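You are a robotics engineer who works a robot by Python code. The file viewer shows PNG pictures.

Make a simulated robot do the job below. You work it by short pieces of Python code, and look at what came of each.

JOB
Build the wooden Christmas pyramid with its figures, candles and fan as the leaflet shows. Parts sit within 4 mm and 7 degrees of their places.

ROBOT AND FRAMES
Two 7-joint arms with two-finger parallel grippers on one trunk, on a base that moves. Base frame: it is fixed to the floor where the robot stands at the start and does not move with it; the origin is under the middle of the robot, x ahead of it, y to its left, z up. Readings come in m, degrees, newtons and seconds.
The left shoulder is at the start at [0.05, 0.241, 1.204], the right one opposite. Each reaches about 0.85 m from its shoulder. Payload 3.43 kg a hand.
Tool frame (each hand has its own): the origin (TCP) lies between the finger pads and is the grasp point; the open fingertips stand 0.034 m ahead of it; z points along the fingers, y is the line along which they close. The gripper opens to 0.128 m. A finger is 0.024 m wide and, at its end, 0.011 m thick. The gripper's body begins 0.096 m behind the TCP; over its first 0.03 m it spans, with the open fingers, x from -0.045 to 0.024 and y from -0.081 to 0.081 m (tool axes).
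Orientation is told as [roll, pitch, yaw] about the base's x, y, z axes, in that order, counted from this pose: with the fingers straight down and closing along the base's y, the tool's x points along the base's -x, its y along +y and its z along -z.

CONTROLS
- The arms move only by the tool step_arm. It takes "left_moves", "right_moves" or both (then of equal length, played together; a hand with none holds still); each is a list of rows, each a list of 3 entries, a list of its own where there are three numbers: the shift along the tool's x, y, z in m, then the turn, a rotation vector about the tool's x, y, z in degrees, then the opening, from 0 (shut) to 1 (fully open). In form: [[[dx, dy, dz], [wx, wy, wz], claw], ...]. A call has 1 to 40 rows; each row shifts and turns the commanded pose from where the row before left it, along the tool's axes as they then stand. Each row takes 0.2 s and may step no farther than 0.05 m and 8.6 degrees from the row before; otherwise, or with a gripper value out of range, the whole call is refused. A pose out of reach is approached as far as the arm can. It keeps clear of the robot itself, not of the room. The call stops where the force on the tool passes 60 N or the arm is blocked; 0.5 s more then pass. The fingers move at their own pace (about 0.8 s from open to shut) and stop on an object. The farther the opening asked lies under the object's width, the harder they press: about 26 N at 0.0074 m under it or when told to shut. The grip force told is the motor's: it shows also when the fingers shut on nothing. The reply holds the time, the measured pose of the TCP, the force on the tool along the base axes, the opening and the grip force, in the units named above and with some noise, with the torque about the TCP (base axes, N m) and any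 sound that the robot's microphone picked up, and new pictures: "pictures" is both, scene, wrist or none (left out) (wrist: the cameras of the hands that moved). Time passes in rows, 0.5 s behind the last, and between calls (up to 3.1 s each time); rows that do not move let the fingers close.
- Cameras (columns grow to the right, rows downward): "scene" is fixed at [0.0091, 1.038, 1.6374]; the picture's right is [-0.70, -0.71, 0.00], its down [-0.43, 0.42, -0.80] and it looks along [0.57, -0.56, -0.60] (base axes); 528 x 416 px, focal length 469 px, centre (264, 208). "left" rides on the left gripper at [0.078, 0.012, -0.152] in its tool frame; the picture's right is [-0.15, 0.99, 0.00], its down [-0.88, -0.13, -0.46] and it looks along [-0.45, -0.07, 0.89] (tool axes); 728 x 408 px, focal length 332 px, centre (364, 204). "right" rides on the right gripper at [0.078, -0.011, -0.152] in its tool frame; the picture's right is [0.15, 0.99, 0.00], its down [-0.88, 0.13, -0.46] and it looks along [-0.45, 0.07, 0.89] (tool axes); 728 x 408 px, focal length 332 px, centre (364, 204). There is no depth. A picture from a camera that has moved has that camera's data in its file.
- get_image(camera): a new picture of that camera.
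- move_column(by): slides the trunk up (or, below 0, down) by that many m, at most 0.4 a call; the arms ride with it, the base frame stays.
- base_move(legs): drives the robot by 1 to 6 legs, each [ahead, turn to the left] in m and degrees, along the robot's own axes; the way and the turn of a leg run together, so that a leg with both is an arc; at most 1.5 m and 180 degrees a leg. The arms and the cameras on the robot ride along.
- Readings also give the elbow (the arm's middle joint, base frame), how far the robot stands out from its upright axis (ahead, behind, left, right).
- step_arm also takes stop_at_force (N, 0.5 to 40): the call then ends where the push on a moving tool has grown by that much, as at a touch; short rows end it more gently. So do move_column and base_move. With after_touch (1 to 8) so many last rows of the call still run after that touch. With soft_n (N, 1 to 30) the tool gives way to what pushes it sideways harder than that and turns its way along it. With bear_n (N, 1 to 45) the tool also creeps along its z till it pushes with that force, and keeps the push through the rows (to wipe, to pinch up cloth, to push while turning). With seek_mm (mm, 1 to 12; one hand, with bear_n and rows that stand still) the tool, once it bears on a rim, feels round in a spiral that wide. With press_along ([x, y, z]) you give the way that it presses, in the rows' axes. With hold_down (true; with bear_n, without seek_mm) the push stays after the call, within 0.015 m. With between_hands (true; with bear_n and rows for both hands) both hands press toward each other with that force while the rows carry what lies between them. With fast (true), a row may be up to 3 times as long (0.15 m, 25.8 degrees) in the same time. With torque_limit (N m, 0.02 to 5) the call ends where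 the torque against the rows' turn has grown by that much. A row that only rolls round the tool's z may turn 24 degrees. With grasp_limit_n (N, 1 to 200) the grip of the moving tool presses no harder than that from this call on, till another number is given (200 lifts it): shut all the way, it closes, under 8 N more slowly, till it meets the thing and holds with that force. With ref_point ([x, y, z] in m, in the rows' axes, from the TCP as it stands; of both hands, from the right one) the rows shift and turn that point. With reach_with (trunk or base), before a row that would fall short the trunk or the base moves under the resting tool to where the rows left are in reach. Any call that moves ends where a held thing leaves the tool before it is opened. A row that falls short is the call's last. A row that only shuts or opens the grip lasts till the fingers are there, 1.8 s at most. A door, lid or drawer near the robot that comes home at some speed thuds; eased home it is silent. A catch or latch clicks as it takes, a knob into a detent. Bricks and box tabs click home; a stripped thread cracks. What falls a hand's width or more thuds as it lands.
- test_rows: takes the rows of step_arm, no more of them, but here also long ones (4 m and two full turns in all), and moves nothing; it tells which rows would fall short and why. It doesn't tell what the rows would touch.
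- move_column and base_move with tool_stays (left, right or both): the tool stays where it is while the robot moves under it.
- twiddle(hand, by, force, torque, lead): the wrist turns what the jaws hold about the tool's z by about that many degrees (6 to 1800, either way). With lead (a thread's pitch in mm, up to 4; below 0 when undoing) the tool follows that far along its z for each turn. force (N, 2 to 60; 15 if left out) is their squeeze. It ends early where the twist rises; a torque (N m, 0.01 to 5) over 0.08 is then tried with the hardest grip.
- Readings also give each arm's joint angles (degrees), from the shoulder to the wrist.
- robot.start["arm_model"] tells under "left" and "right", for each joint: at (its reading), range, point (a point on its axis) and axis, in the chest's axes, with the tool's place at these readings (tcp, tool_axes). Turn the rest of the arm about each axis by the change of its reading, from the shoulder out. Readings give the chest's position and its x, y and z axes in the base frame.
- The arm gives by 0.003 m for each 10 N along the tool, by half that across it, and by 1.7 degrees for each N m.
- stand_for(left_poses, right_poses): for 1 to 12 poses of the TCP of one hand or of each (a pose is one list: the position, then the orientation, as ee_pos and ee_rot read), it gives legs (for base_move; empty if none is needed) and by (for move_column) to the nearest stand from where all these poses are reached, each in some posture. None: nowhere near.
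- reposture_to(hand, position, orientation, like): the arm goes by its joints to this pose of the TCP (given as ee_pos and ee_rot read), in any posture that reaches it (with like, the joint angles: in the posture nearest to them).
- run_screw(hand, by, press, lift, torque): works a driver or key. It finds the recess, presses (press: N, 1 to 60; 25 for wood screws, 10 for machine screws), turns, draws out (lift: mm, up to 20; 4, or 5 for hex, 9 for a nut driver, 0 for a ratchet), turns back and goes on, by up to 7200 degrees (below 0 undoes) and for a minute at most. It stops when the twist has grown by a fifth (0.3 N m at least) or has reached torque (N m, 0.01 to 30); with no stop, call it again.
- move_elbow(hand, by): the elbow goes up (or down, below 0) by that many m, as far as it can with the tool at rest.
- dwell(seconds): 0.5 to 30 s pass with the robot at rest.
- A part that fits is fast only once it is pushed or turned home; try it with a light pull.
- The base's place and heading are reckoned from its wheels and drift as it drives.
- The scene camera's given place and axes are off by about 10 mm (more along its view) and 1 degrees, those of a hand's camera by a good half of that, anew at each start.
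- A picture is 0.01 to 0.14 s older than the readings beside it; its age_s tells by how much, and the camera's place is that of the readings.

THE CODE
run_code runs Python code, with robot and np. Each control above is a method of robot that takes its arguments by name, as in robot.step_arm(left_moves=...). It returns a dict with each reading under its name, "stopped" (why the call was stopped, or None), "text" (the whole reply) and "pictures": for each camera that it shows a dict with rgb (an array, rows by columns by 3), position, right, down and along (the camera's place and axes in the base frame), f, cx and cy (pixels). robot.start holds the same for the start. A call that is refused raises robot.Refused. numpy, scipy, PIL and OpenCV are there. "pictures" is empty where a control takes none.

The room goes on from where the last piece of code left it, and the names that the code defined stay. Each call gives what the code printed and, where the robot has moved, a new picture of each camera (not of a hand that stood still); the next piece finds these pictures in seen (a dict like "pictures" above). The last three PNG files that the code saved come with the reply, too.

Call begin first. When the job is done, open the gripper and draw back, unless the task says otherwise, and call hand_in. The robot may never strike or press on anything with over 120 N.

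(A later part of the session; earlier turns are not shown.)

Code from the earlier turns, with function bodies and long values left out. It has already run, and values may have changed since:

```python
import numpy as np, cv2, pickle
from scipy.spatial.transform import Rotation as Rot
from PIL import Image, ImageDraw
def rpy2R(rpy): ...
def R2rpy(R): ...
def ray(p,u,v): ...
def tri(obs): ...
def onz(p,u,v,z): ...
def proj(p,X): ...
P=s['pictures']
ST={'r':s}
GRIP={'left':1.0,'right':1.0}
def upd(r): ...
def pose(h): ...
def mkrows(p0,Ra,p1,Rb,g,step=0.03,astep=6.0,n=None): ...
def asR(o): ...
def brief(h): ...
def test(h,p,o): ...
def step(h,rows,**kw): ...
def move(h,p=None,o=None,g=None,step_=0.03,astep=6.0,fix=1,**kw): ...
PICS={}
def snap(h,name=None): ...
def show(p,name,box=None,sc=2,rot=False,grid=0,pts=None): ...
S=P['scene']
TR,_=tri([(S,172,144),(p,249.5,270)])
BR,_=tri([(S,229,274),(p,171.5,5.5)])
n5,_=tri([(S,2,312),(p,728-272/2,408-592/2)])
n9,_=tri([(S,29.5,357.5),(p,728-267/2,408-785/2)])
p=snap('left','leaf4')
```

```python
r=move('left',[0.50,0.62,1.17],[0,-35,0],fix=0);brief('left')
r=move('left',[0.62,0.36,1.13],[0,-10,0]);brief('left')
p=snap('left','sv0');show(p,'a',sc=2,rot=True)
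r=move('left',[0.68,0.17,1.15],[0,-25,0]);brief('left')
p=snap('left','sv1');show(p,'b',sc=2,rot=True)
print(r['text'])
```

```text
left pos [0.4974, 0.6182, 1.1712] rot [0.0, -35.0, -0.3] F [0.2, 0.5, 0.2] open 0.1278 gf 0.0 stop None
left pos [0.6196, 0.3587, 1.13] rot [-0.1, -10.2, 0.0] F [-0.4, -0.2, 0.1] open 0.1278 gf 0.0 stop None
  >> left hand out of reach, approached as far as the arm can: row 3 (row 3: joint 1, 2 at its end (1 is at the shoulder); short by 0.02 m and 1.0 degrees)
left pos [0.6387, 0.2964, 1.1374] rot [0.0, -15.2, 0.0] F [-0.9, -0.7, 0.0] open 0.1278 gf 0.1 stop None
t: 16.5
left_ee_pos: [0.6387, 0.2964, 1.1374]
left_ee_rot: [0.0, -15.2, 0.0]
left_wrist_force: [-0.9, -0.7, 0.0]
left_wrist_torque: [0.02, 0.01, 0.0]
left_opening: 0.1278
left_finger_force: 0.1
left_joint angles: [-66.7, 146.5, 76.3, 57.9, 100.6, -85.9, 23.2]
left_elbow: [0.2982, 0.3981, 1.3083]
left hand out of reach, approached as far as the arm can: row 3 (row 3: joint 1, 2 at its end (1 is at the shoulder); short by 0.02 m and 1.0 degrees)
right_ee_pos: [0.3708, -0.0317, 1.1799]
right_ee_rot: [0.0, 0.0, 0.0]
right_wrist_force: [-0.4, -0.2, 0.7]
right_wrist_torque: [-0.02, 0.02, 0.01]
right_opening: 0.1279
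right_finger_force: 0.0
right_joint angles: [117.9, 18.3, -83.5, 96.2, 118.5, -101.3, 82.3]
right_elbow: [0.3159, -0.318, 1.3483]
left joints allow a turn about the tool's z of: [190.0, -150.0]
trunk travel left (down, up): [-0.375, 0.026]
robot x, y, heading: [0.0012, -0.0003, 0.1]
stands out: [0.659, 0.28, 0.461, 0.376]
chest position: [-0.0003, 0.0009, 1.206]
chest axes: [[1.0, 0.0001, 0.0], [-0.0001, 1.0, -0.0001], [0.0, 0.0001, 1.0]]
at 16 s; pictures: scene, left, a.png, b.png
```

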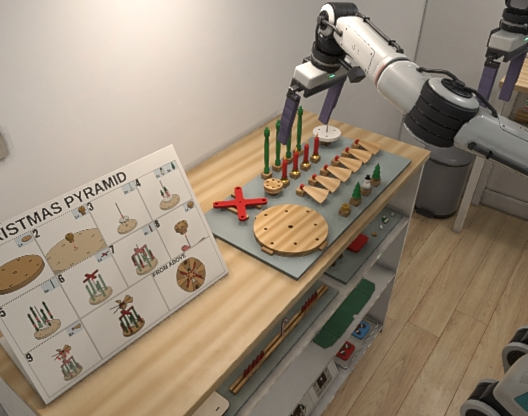

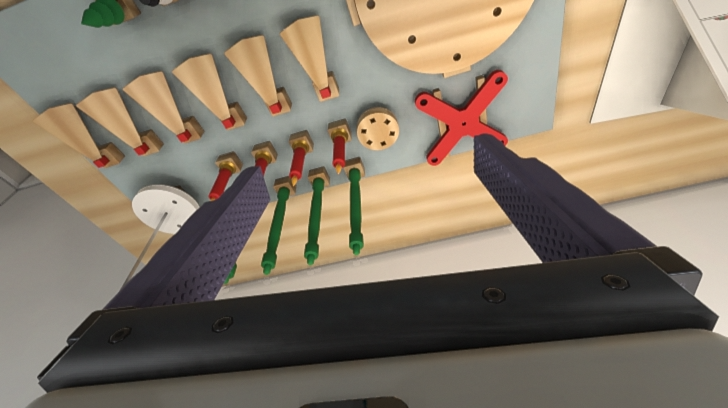

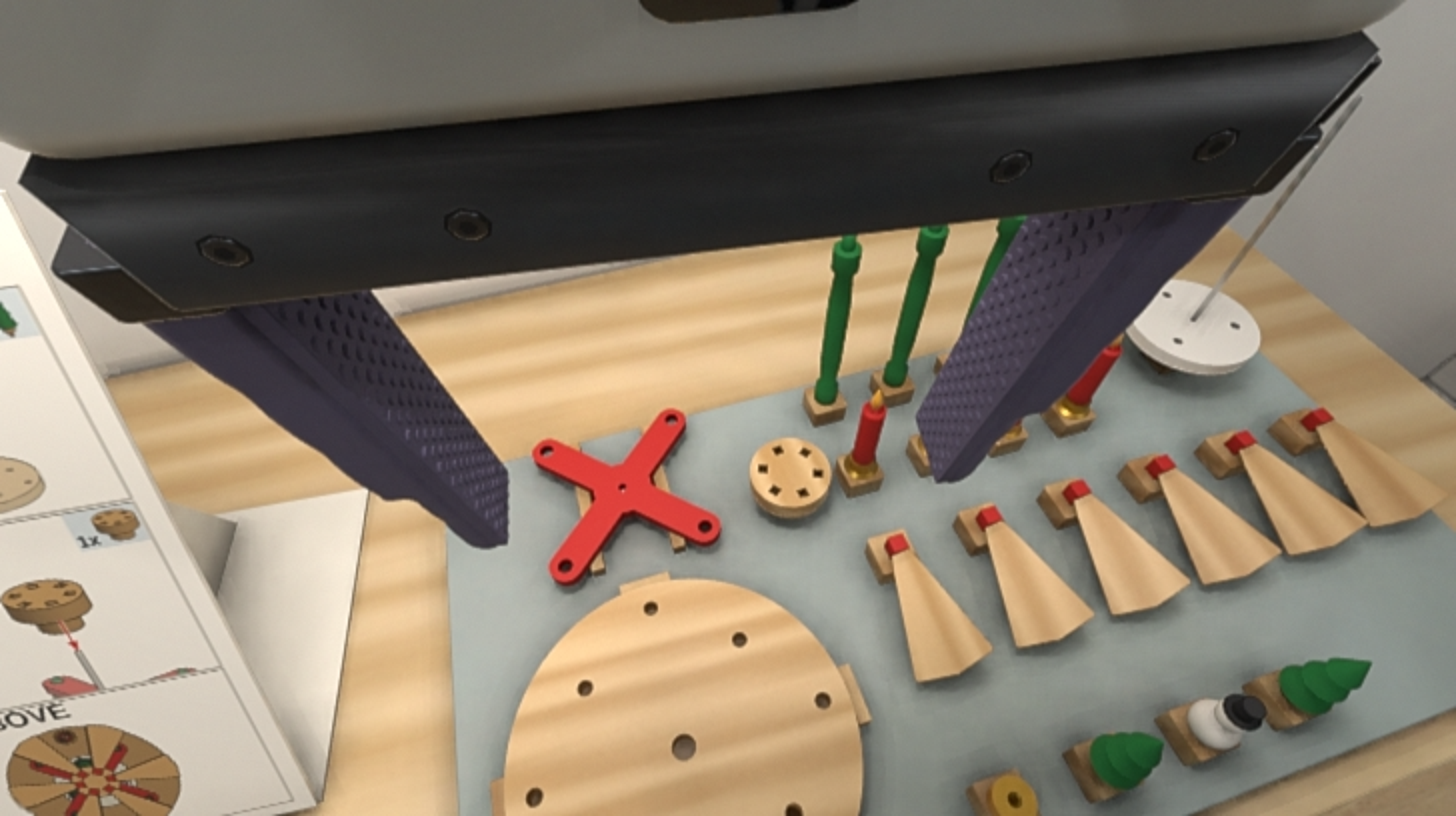

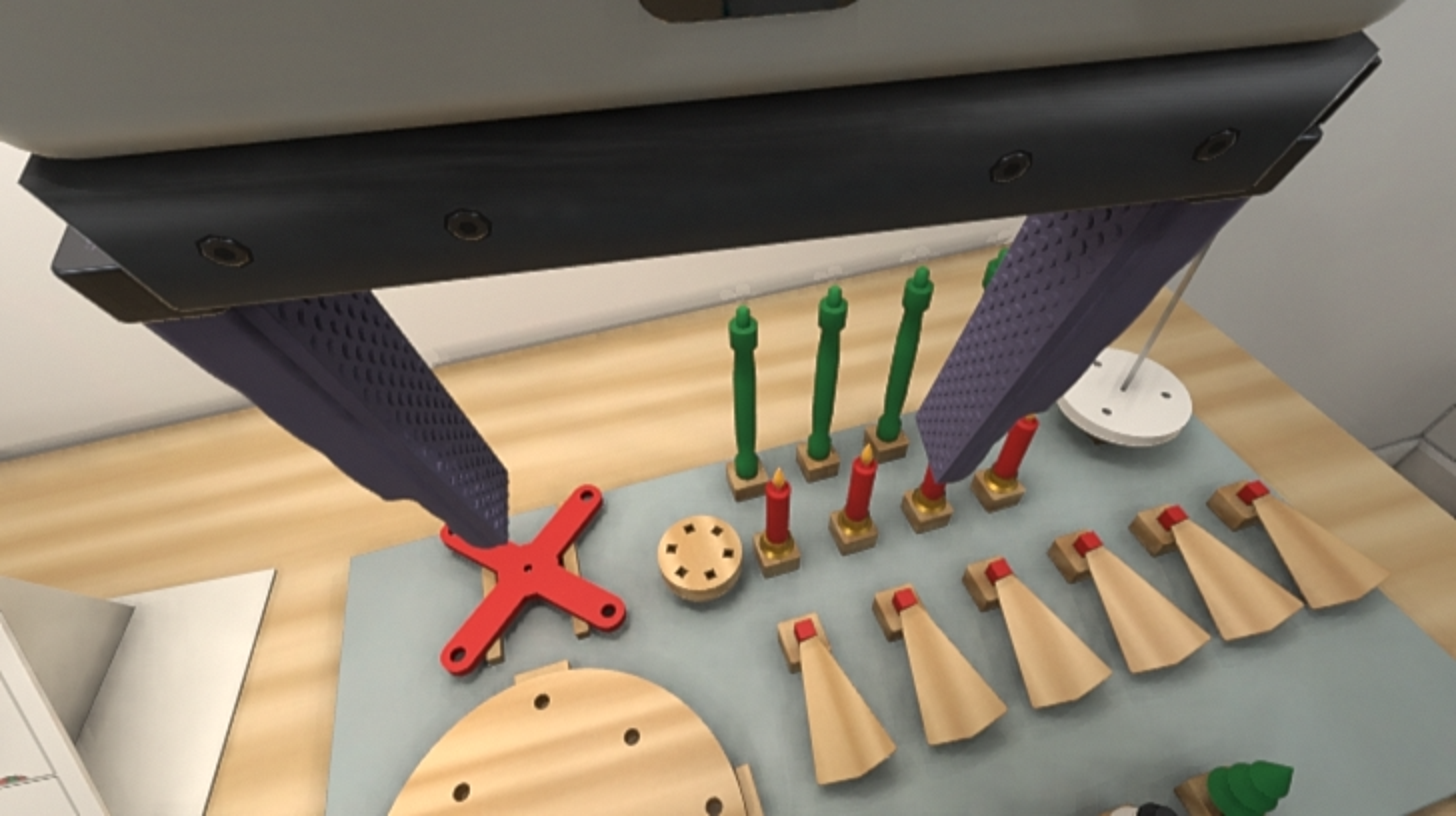

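```python
AM=robot.start['arm_model']
def fk(h,q,full=False):
    m=AM[h];R=np.eye(3);t=np.zeros(3);pts=[];axs=[]
    for i in range(7):
        a=np.array(m['axis'][i]);a=a/np.linalg.norm(a);c=np.array(m['point'][i])
        pts.append(R@c+t);axs.append(R@a)
        Ri=Rot.from_rotvec(a*np.radians(q[i]-m['at'][i])).as_matrix()
        t=R@(c-Ri@c)+t;R=R@Ri
    p=R@np.array(m['tcp'])+t;Rt=R@np.array(m['tool_axes']).T
    return (p,Rt,np.array(pts),np.array(axs)) if full else (p,Rt)
def chest():
    r=ST['r'];return np.array(r['chest position']),np.array(r['chest axes']).T
def ik(h,p,R,q0,cp=None,cR=None,it=80,qpref=None):
    if cp is None: cp,cR=chest()
    pl=cR.T@(np.array(p)-cp);Rl=cR.T@R
    rg=np.array(AM[h]['range']);lo=rg[:,0]+3;hi=rg[:,1]-3;q=np.clip(np.array(q0,float),lo,hi);mid=rg.mean(1);w=(rg[:,1]-rg[:,0])/2
    for k in range(it):
        a,B,pts,axs=fk(h,q,True)
        e=np.r_[pl-a,0.3*Rot.from_matrix(Rl@B.T).as_rotvec()]
        J=np.vstack([np.cross(axs,a-pts).T,0.3*axs.T])
        Ji=J.T@np.linalg.inv(J@J.T+1e-4*np.eye(6))
        dq=Ji@e
        if k<it-15:
            g=-((q-mid)/w)**3*0.3 if qpref is None else np.radians(qpref-q)*0.3
            dq+=(np.eye(7)-Ji@J)@g
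        m=np.abs(dq).max()
        if m>0.3:dq*=0.3/m
        q=np.clip(q+np.degrees(dq),lo,hi)
    return q,np.linalg.norm(e)
r=ST['r'];cp,cR=chest()
for h in ['left','right']:
    a,B=fk(h,r[h+'_joint angles']);print(cp+cR@a,R2rpy(cR@B),r[h+'_ee_pos'])
rng=np.random.default_rng(0)
for i in range(10):
    rg=np.array(AM['left']['range']);q,e=ik('left',[0.42,0.28,1.17],rpy2R([0,0,0]),rng.uniform(rg[:,0],rg[:,1]))
    if e<1e-3: print(q.round(0),(fk('left',q,True)[2][3]+cp).round(3))
A,B=PICS['sv0'],PICS['sv1']
def f2(x,y): return 727.5-x/2,407.5-y/2
for n,a,b in [('cross',(622,488),(528,568)),('hub',(789,471),(700,551)),('pil1top',(847,234),(742,308)),('pil1bot',(826,400),(746,474)),('disc',(1194,319),(1125,389)),('cand1',(878,392),(779,469)),('bl1',(896,541),(805,628)),('bl6',(1320,415),(1254,488)),('hole',(651,608),(542,701))]:
    print(n,*tri([(A,*f2(*a)),(B,*f2(*b))]))
```

```text
[0.6384 0.2972 1.1372] [  0.0491 -15.1717  -0.0147] [0.6387, 0.2964, 1.1374]
[ 0.3708 -0.0313  1.181 ] [ 0.0289 -0.031   0.035 ] [0.3708, -0.0317, 1.1799]
[ 115.   54.  -86.  100.  -70.  111. -130.] [0.228 0.481 1.292]
[ -30.  135.   46.  100.  -52.   89. -142.] [0.174 0.453 1.397]
[ 116.   54.  -87.  100.  -70.  110. -130.] [0.227 0.481 1.294]
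[-30. 134.  47. 100. 128. -90.  39.] [0.176 0.455 1.394]
[ -30.  134.   46.  100.  -52.   89. -142.] [0.175 0.453 1.397]
cross [0.7438 0.4157 0.8961] [0.0006 0.0006]
hub [0.734 0.309 0.904] [0.0002 0.0002]
pil1top [0.8021 0.2694 1.032 ] [0.001 0.001]
pil1bot [0.7896 0.2715 0.8993] [0.0005 0.0005]
disc [ 0.8115 -0.0071  0.9086] [0.0001 0.0001]
cand1 [0.7386 0.2603 0.9695] [0.0006 0.0006]
bl1 [0.6768 0.2565 0.9036] [0.0002 0.0002]
bl6 [ 0.7229 -0.0469  0.9007] [0.0003 0.0003]
hole [0.6609 0.4028 0.899 ] [0.0003 0.0003]
at 16 s; pictures: none, as the robot has not moved
```

```python
r=move('left',[0.40,0.40,1.18],[0,0,0]);brief('left')
r=move('left',[0.30,0.50,1.18],[30,0,0]);brief('left')
p=snap('left');show(p,'a',sc=1.5,rot=True)
print(r['left_joint angles'])
for u,v in [(490,385),(510,345),(470,410)]: print(onz(S,u,v,0.1))
```

```text
left pos [0.4012, 0.4002, 1.1817] rot [0.1, -0.1, -0.2] F [0.4, 0.4, 0.2] open 0.1278 gf 0.1 stop None
left pos [0.2995, 0.5, 1.1801] rot [29.9, -0.3, -0.2] F [0.1, -1.4, 0.2] open 0.1278 gf 0.0 stop None
[11.8, 109.9, 13.8, 120.8, 93.2, -115.7, 25.1]
[ 0.1252 -0.2212  0.1   ]
[ 0.1474 -0.4455  0.1   ]
[ 0.131  -0.0788  0.1   ]
at 21 s; pictures: scene, left, a.png
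```

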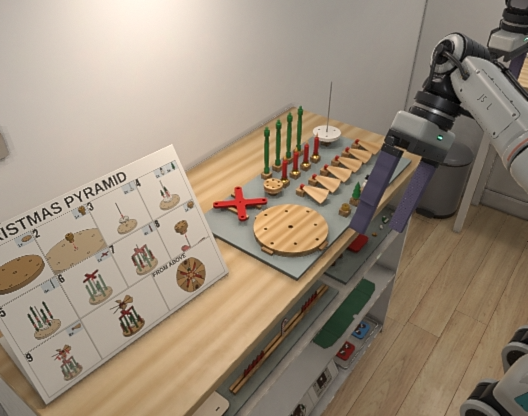

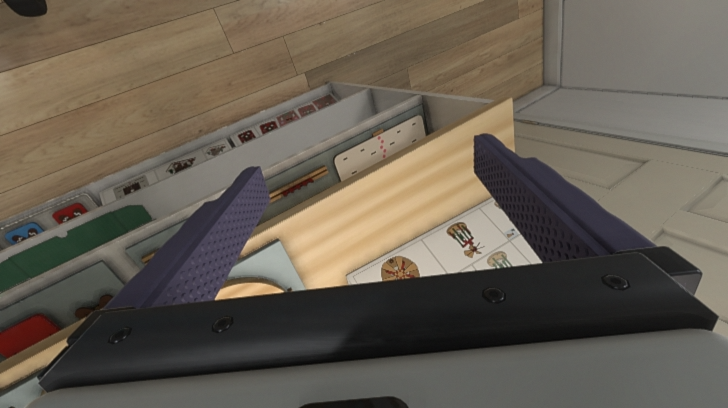

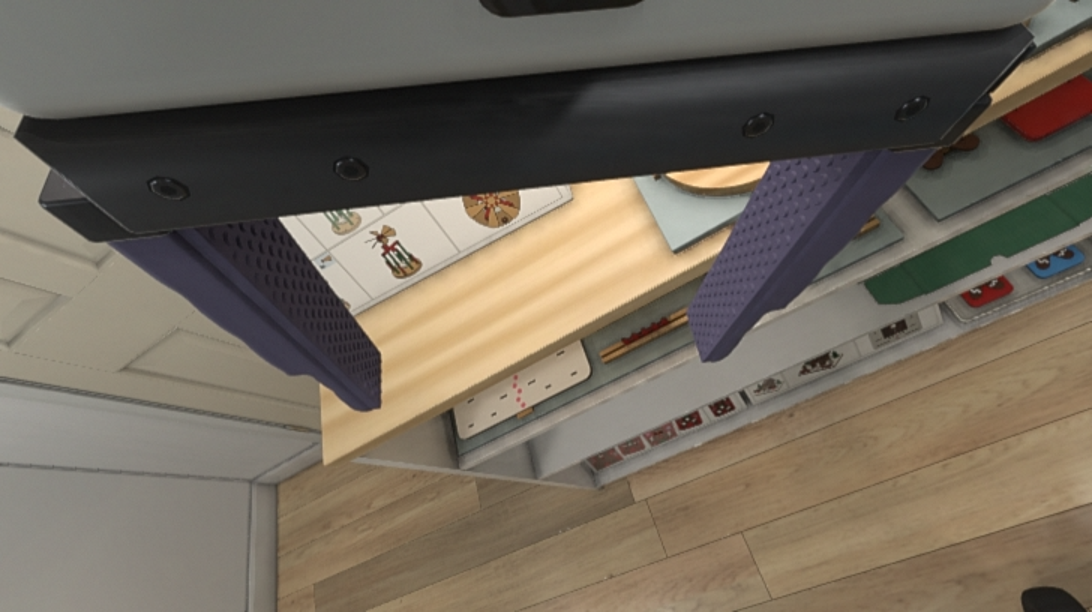

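```python
r=move('left',[0.33,0.30,1.18],[0,0,0],fix=0);brief('left')
q,e=ik('left',[0.33,0.30,1.18],rpy2R([0,0,0]),[118,50,-86,100,110,-105,50]);print(q,e)
print(ST['r']['left_joint angles'])
for q0 in ([118,50,-86,100,110,-105,50],[118,50,-86,100,-70,105,-130],[90,60,-60,100,110,-105,50]):
    print(ik('left',[0.36,0.20,1.15],rpy2R([0,0,0]),q0))
print(robot.stand_for(right_poses=[[0.81,-0.007,1.06,0,0,8],[0.79,0.27,1.03,0,0,8],[0.585,0.39,0.93,0,0,8],[0.585,0.39,1.12,0,0,8],[0.744,0.415,0.92,0,0,8]])['text'])
```

```text
left pos [0.3314, 0.3002, 1.1765] rot [0.1, 0.6, 0.5] F [0.4, 0.3, -0.1] open 0.1278 gf 0.0 stop None
[ 124.7481   66.1698  -87.1494  116.1216  119.7333 -112.       56.7118] 0.012319821977161818
[-6.3, 129.0, 29.7, 116.1, 133.7, -89.5, 39.0]
(array([ 115.0043,   49.3574,  -83.4808,  114.8128,  116.2813, -105.4904,   70.0492]), np.float64(1.565431229559816e-16))
(array([ 116.1557,   49.4136,  -84.8897,  114.772 ,  -63.353 ,  104.785 , -110.3332]), np.float64(5.31522712805619e-16))
(array([ 115.0041,   49.3574,  -83.4807,  114.8128,  116.2812, -105.4905,   70.0493]), np.float64(3.3792116757770715e-16))
legs: [[0.0, 45.0], [0.2121, 0.0], [0.0, 15.0]]
by: 0.0
at 23 s; pictures: scene, left
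```

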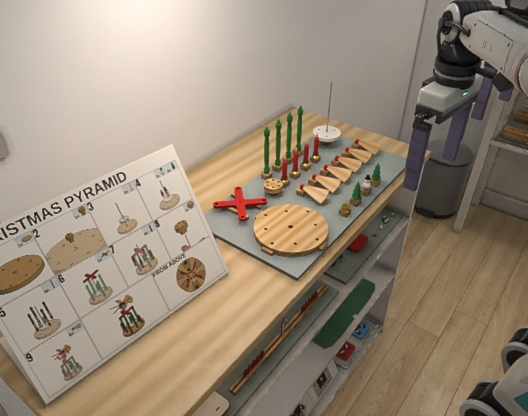

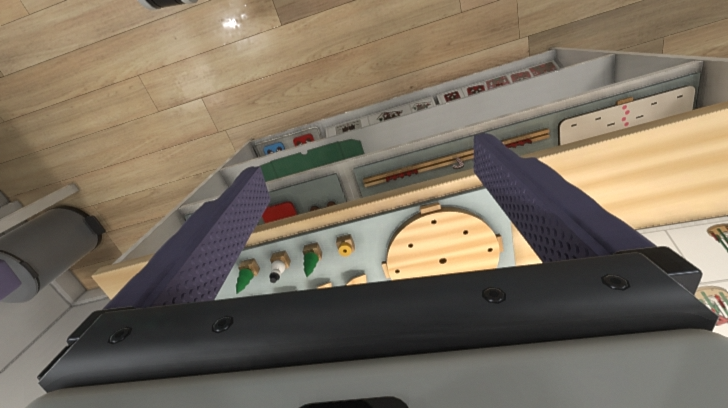

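```python
p=seen['left'];print(onz(p,165,6,0.05),onz(p,165,6,0.1))
r=move('right',[0.36,-0.20,1.17],[0,0,0],fix=0);brief('right')
try:
    r=upd(robot.reposture_to(hand='left',position=[0.36,0.22,1.16],orientation=[0,0,0],like=[115,49,-83,114,116,-105,70]));print(r['text'])
except robot.Refused as e: print('refused',e)
```

```text
[ 0.0718 -0.3246  0.05  ] [ 0.079  -0.2998  0.1   ]
right pos [0.3593, -0.1996, 1.1695] rot [0.2, -0.1, 0.1] F [0.0, -0.1, 0.3] open 0.1279 gf 0.0 stop None
t: 28.7
left_ee_pos: [0.3579, 0.2202, 1.1595]
left_ee_rot: [0.2, -0.2, 0.2]
left_wrist_force: [-0.2, 0.3, 0.6]
left_wrist_torque: [0.02, 0.01, -0.02]
left_opening: 0.1278
left_finger_force: 0.1
left_joint angles: [112.8, 51.9, -79.2, 114.3, 115.7, -109.6, 68.3]
left_elbow: [0.2412, 0.4736, 1.2868]
right_ee_pos: [0.3596, -0.1991, 1.1694]
right_ee_rot: [0.1, 0.0, 0.0]
right_wrist_force: [0.6, 0.5, 0.0]
right_wrist_torque: [-0.03, -0.04, -0.01]
right_opening: 0.1279
right_finger_force: 0.0
right_joint angles: [119.8, 48.5, -86.1, 112.6, 119.2, -105.7, 68.9]
right_elbow: [0.2416, -0.4598, 1.3134]
trunk travel left (down, up): [-0.375, 0.026]
robot x, y, heading: [0.0012, -0.0003, 0.1]
stands out: [0.405, 0.28, 0.537, 0.521]
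chest position: [-0.0006, 0.0, 1.2031]
chest axes: [[1.0, 0.0, 0.0], [0.0, 1.0, 0.0001], [0.0, -0.0001, 1.0]]
at 29 s; pictures: scene, right, left
```

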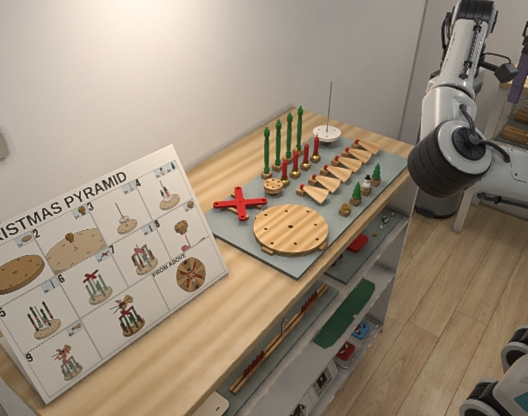

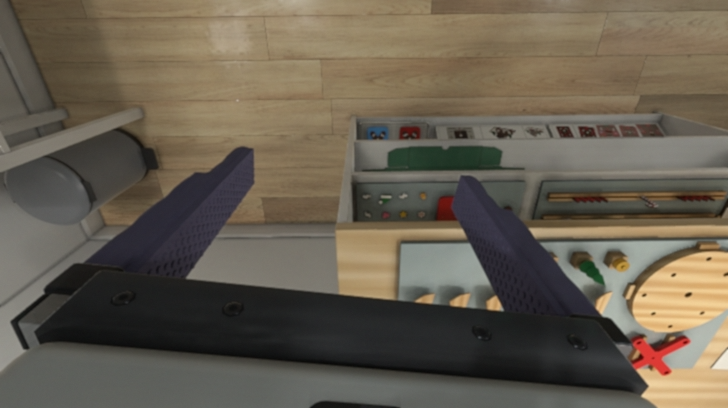

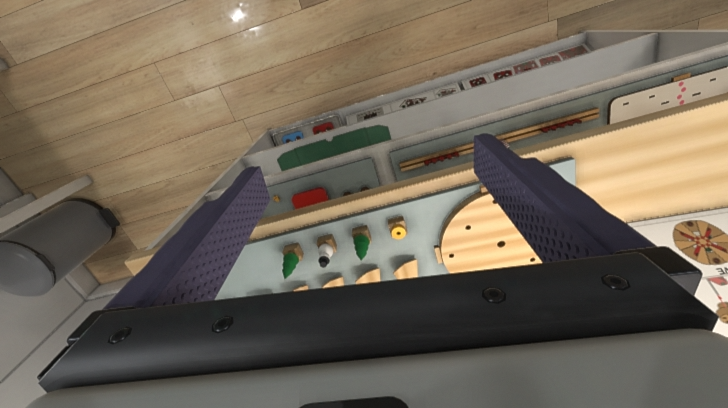

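```python
r=upd(robot.base_move(legs=[[0,91],[0.281,0],[0,-82.5],[0.12,0]]));print(r['text'])
```

```text
t: 39.2
left_ee_pos: [0.4268, 0.5685, 1.1606]
left_ee_rot: [0.2, 0.1, 8.4]
left_wrist_force: [0.0, -0.1, -0.1]
left_wrist_torque: [-0.02, 0.0, 0.0]
left_opening: 0.1278
left_finger_force: 0.0
left_joint angles: [112.7, 51.7, -79.0, 114.1, 115.9, -109.7, 68.3]
left_elbow: [0.269, 0.7981, 1.2887]
right_ee_pos: [0.4881, 0.1531, 1.1691]
right_ee_rot: [0.0, 0.0, 8.6]
right_wrist_force: [-0.5, 0.3, 0.7]
right_wrist_torque: [-0.01, 0.02, -0.04]
right_opening: 0.1279
right_finger_force: 0.2
right_joint angles: [119.8, 48.5, -86.0, 112.6, 119.2, -105.7, 69.0]
right_elbow: [0.4098, -0.1195, 1.3147]
trunk travel left (down, up): [-0.375, 0.026]
robot x, y, heading: [0.1044, 0.2977, 8.7]
stands out: [0.406, 0.28, 0.537, 0.521]
chest position: [0.1041, 0.2975, 1.2032]
chest axes: [[0.9891, 0.1472, -0.0007], [-0.1472, 0.9891, 0.0], [0.0007, 0.0001, 1.0]]
at 39 s; pictures: scene, right, left
```

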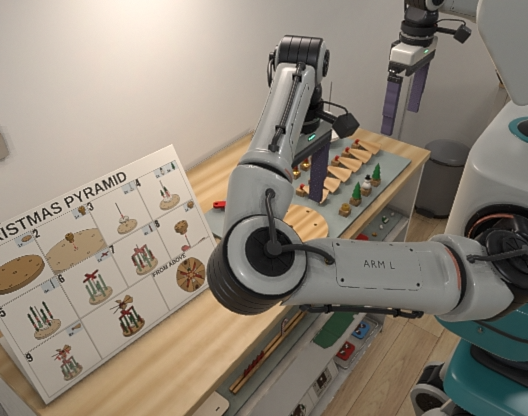

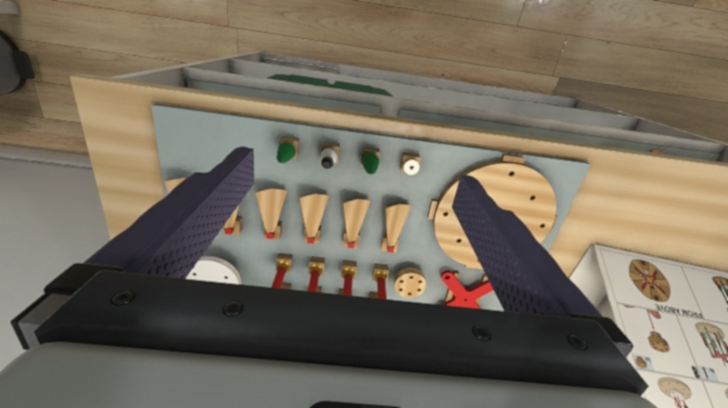

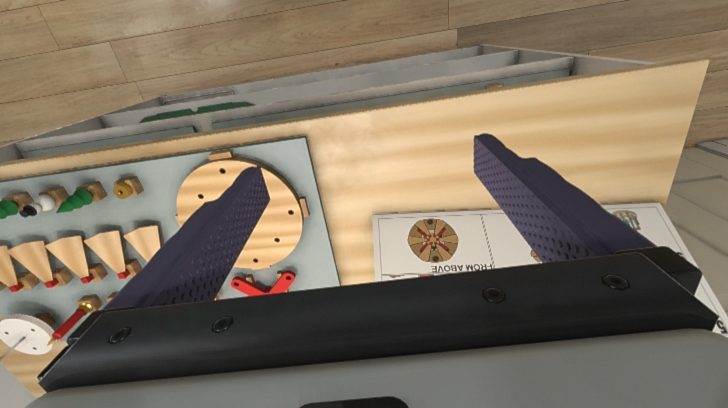

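```python
r=upd(robot.base_move(legs=[[0.09,0]]));print(r['text'])
```

```text
t: 40.6
left_ee_pos: [0.5136, 0.5804, 1.1597]
left_ee_rot: [0.2, 0.1, 8.3]
left_wrist_force: [0.4, -0.3, -0.7]
left_wrist_torque: [0.0, 0.03, -0.01]
left_opening: 0.1278
left_finger_force: 0.0
left_joint angles: [112.7, 51.7, -79.0, 114.1, 115.9, -109.7, 68.3]
left_elbow: [0.3594, 0.8146, 1.2871]
right_ee_pos: [0.5745, 0.1665, 1.1697]
right_ee_rot: [0.0, 0.0, 8.5]
right_wrist_force: [0.7, 0.3, -0.6]
right_wrist_torque: [0.03, 0.07, -0.01]
right_opening: 0.1279
right_finger_force: 0.1
right_joint angles: [119.8, 48.5, -86.0, 112.6, 119.2, -105.7, 69.0]
right_elbow: [0.4947, -0.1104, 1.3125]
trunk travel left (down, up): [-0.375, 0.026]
robot x, y, heading: [0.1881, 0.3116, 8.4]
stands out: [0.406, 0.28, 0.537, 0.521]
chest position: [0.1899, 0.3104, 1.2024]
chest axes: [[0.9893, 0.1456, -0.0007], [-0.1456, 0.9893, 0.0], [0.0007, 0.0001, 1.0]]
at 41 s; pictures: scene, right, left
```

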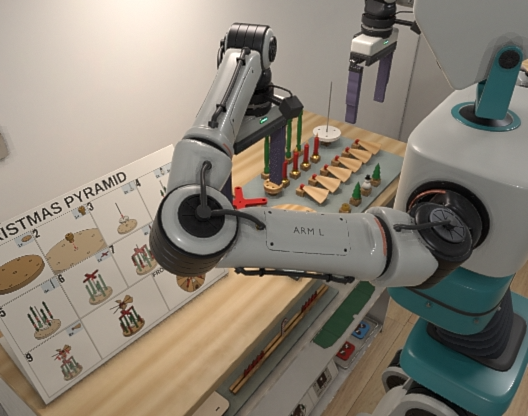

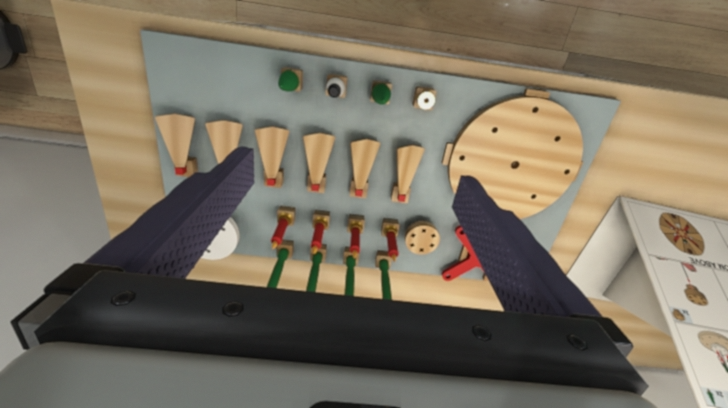

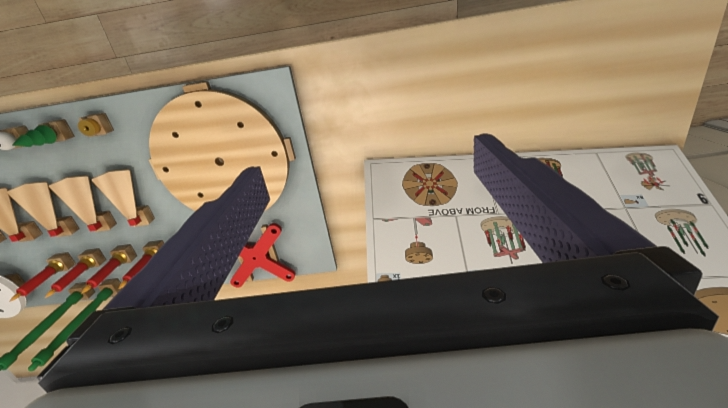

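```python
HEAD=8.6
C0=tri([(seen['right'],515,165),(seen['left'],220,161.5)])[0];print(C0)
RT=Rot.from_euler('z',HEAD,degrees=True).as_matrix()
ORG=np.array([C0[0],C0[1],0.])
def W(x,y,z): return ORG+RT@np.array([x,y,z])
def T(p): return (np.asarray(p)-ORG)@RT
def O(roll=0,pitch=0,yaw=0): return rpy2R([roll,pitch,yaw+HEAD])
def snap(h,name=None):
    r=robot.get_image(camera=h);p=r['pictures'][h]
    if h!='scene':
        p['tcp'],p['R']=pose(h);p['hand']=h
    if name: PICS[name]=p
    return p
move('left',W(-0.10,0.30,1.16),O(),fix=0);brief('left')
views=[(-0.02,-0.03,1.10,0,0,0),(0.0,0.0,1.04,0,0,0),(0.0,0.0,0.99,0,0,0),(0.0,0.0,1.02,0,0,40),(0.0,0.0,1.02,0,0,80),(0.0,0,1.02,0,-20,40),(-0.03,0.0,1.02,0,-25,0),(-0.01,0.0,1.02,0,0,-40),(0.0,-0.03,1.02,20,0,0),(0,0.0,1.02,0,12,30)]
CAL={'left':[],'right':[]}
for v in views:
    t=test('right',W(*v[:3]),O(*v[3:]))['text']
    if 'every row' not in t: print(v,t);continue
    r=move('right',W(*v[:3]),O(*v[3:]),fix=0)
    r=upd(robot.dwell(seconds=0.5))
    r=step('right',[[[0,0,0],[0,0,0],1.0]],pictures='wrist');p=r['pictures']['right'];p['tcp'],p['R']=pose('right');p['hand']='right';CAL['right'].append(p)
    print(v,T(p['tcp']),r['right_joint angles'],r['chest position'])
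def mosaic(ps,name,nc=3,sc=0.7):
    ims=[cv2.resize(p['rgb'] if isinstance(p,dict) else p,None,fx=sc,fy=sc,interpolation=cv2.INTER_AREA if sc<1 else cv2.INTER_CUBIC) for p in ps]
    while len(ims)%nc: ims.append(ims[0]*0)
    Image.fromarray(np.vstack([np.hstack(ims[i:i+nc]) for i in range(0,len(ims),nc)])).save(name+'.png')
mosaic(CAL['right'],'a')
```

```text
[0.5897 0.3897 0.8893]
left pos [0.4452, 0.669, 1.1612] rot [-0.2, -0.3, 8.9] F [0.0, 0.6, 0.1] open 0.1278 gf 0.0 stop None
(-0.02, -0.03, 1.1, 0, 0, 0) [-0.0177 -0.0317  1.1025] [112.4, 15.8, -90.6, 97.9, 112.0, -92.3, 82.4] [0.1894, 0.3108, 1.2042]
(0.0, 0.0, 1.04, 0, 0, 0) [-0.      0.0016  1.037 ] [106.2, 9.6, -95.8, 93.1, 105.8, -86.2, 82.2] [0.1897, 0.3101, 1.2024]
(0.0, 0.0, 0.99, 0, 0, 0) [-0.0017 -0.001   0.9906] [102.3, 9.7, -99.7, 95.1, 101.5, -81.4, 83.6] [0.1905, 0.3102, 1.2036]
(0.0, 0.0, 1.02, 0, 0, 40) [-0.0003  0.0004  1.0202] [103.1, 9.9, -95.1, 94.0, 102.6, -86.3, 42.8] [0.1893, 0.3104, 1.2021]
(0.0, 0.0, 1.02, 0, 0, 80) [0.     0.     1.0207] [100.6, 10.2, -92.5, 93.9, 100.5, -88.5, 3.0] [0.1887, 0.3103, 1.2054]
(0.0, 0, 1.02, 0, -20, 40) [0.0004 0.0014 1.0205] [101.5, 20.6, -94.0, 114.2, 83.4, -73.9, 55.3] [0.1905, 0.3097, 1.203]
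(-0.03, 0.0, 1.02, 0, -25, 0) [-0.0302 -0.0009  1.0186] [105.3, 8.7, -95.9, 118.2, 78.3, -88.2, 109.9] [0.1905, 0.3097, 1.2026]
(-0.01, 0.0, 1.02, 0, 0, -40) [-0.0096  0.0006  1.0185] [98.3, 10.6, -89.9, 96.0, 98.5, -90.6, 125.5] [0.1893, 0.3102, 1.2038]
(0.0, -0.03, 1.02, 20, 0, 0) [-0.0002 -0.0311  1.0222] [91.0, 30.0, -83.5, 108.2, 97.2, -77.0, 77.9] [0.1897, 0.311, 1.2024]
(0, 0.0, 1.02, 0, 12, 30) [-0.0007  0.0013  1.0194] [95.6, 3.6, -88.5, 79.9, 103.9, -100.9, 47.5] [0.1897, 0.311, 1.2024]
at 67 s; pictures: scene, right, left, a.png
```

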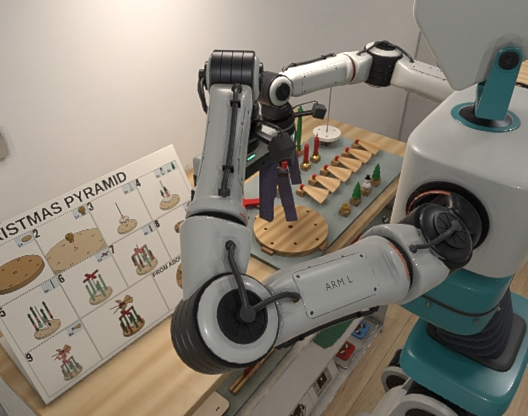

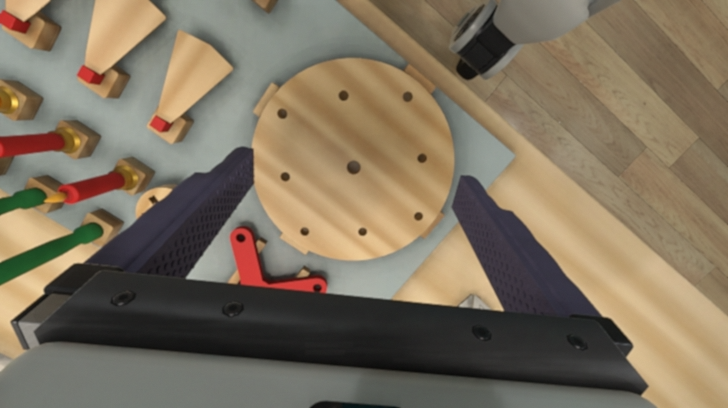

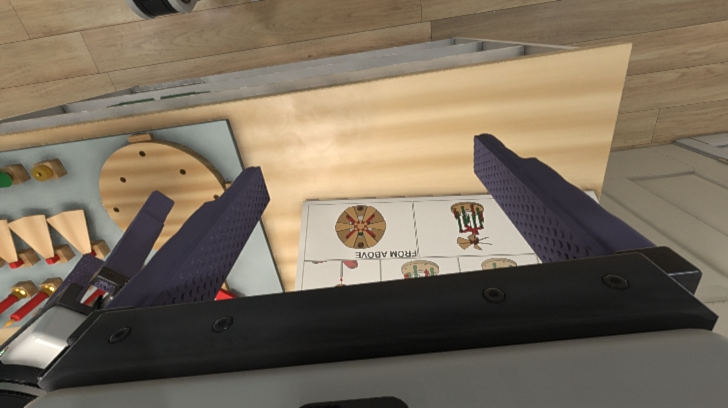

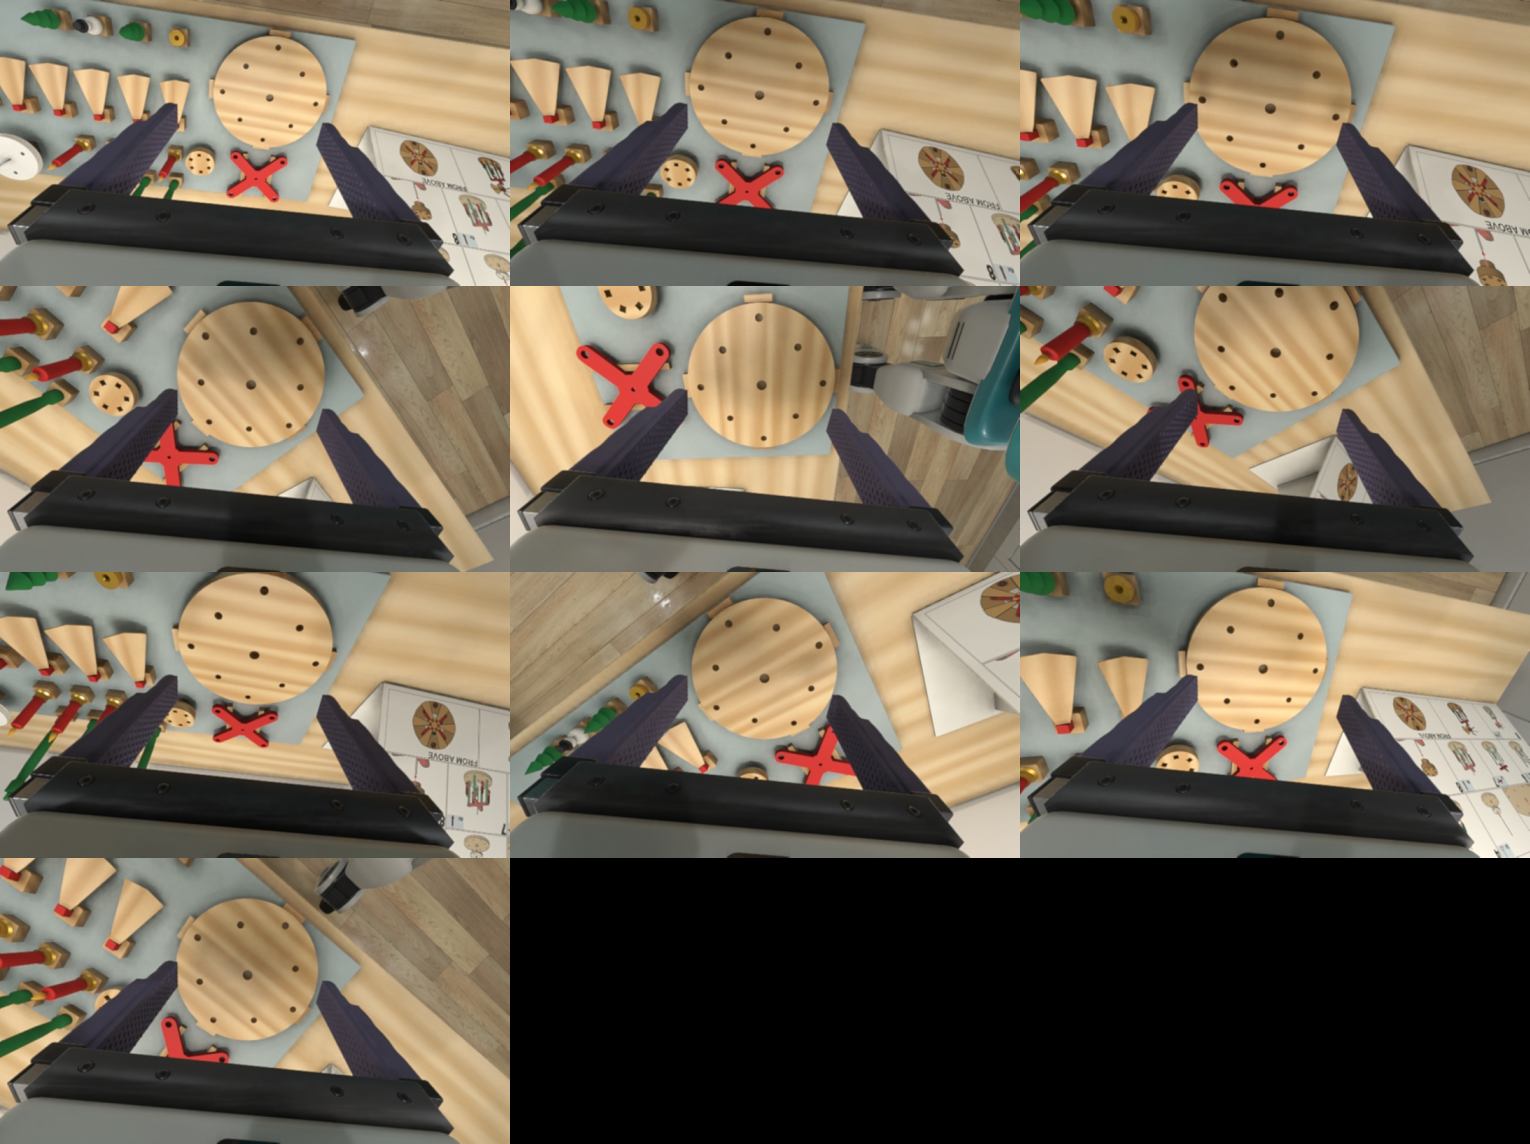

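```python
def still(h,n=1):
    r=step(h,[[[0,0,0],[0,0,0],GRIP[h]]]*n,pictures='wrist');p=r['pictures'][h];p['tcp'],p['R']=pose(h);p['hand']=h;p['open']=r[h+'_opening'];return p
move('right',W(-0.03,-0.05,1.14),O(),fix=0)
move('right',W(-0.05,-0.30,1.15),O(),fix=0);brief('right')
move('left',W(-0.03,0.03,1.12),O(),fix=0);brief('left')
for v in views:
    v=(v[0],-v[1],v[2],-v[3],v[4],-v[5])
    t=test('left',W(*v[:3]),O(*v[3:]))['text']
    if 'every row' not in t: print(v,t);continue
    r=move('left',W(*v[:3]),O(*v[3:]),fix=0)
    r=upd(robot.dwell(seconds=0.5))
    p=still('left');CAL['left'].append(p)
    print(v,T(p['tcp']),ST['r']['left_joint angles'])
mosaic(CAL['left'],'a')
for i in range(6):
    p=still('left');print(p['tcp'],ST['r']['left_ee_rot'],p['R'].T@(p['position']-p['tcp']),p['R'].T@p['along'],ST['r']['chest position'])
```

```text
right pos [0.5872, 0.0868, 1.1512] rot [-0.1, -0.1, 9.0] F [-0.2, -0.4, 0.0] open 0.1279 gf 0.0 stop None
left pos [0.5537, 0.4162, 1.1174] rot [0.4, 0.0, 8.5] F [-0.6, 0.1, 0.2] open 0.1278 gf 0.2 stop None
(-0.02, 0.03, 1.1, 0, 0, 0) [-0.0205  0.0301  1.101 ] [110.1, 23.2, -88.8, 103.7, 110.4, -94.0, 81.6]
(0.0, -0.0, 1.04, 0, 0, 0) [0.0011 0.0004 1.0394] [104.8, 17.2, -94.1, 99.0, 104.0, -88.2, 81.2]
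(0.0, -0.0, 0.99, 0, 0, 0) [ 0.001  -0.0005  0.9903] [99.9, 16.9, -97.4, 100.2, 98.6, -84.1, 82.4]
(0.0, -0.0, 1.02, 0, 0, -40) [-0.0018  0.0005  1.0189] [100.8, 17.5, -93.1, 100.3, 100.1, -88.2, 42.8]
(0.0, -0.0, 1.02, 0, 0, -80) [-0.0003  0.0002  1.0213] [99.3, 17.0, -91.0, 99.7, 98.9, -90.5, 3.0]
(0.0, 0, 1.02, 0, -20, -40) [ 0.0003 -0.0003  1.0184] [98.9, 28.8, -92.0, 119.3, 82.4, -75.3, 52.4]
(-0.03, -0.0, 1.02, 0, -25, 0) [-0.0305  0.0006  1.0208] [101.9, 16.5, -93.8, 124.7, 75.3, -91.1, 109.1]
(-0.01, -0.0, 1.02, 0, 0, 40) [-0.0095 -0.0011  1.0191] [96.5, 17.3, -87.6, 101.2, 97.1, -93.2, 124.4]
(0.0, 0.03, 1.02, -20, 0, 0) [0.0004 0.03   1.0212] [87.1, 37.0, -79.7, 111.7, 96.2, -79.4, 74.5]
(0, -0.0, 1.02, 0, 12, -30) [0.0003 0.0006 1.0203] [93.3, 10.9, -86.1, 86.4, 101.7, -103.0, 47.4]
[0.5899 0.3903 1.0203] [0.1, 12.0, -21.3] [ 0.0758  0.0111 -0.1509] [-0.4516 -0.0667  0.8897] [0.1888, 0.3101, 1.2057]
[0.5899 0.3903 1.0203] [0.1, 12.0, -21.3] [ 0.0758  0.0111 -0.1509] [-0.4516 -0.0668  0.8897] [0.1888, 0.3101, 1.2057]
[0.5899 0.3903 1.0203] [0.1, 12.0, -21.3] [ 0.0758  0.0111 -0.1509] [-0.4516 -0.0667  0.8897] [0.1888, 0.3101, 1.2057]
[0.5899 0.3903 1.0203] [0.1, 12.0, -21.3] [ 0.0758  0.0111 -0.1509] [-0.4516 -0.0667  0.8897] [0.1888, 0.3101, 1.2057]
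[0.5899 0.3903 1.0203] [0.1, 12.0, -21.3] [ 0.0758  0.0111 -0.1509] [-0.4516 -0.0668  0.8897] [0.1888, 0.3101, 1.2057]
[0.5899 0.3903 1.0203] [0.1, 12.0, -21.3] [ 0.0758  0.0111 -0.1509] [-0.4516 -0.0668  0.8897] [0.1888, 0.3101, 1.2057]
at 99 s; pictures: scene, right, left, a.png
```

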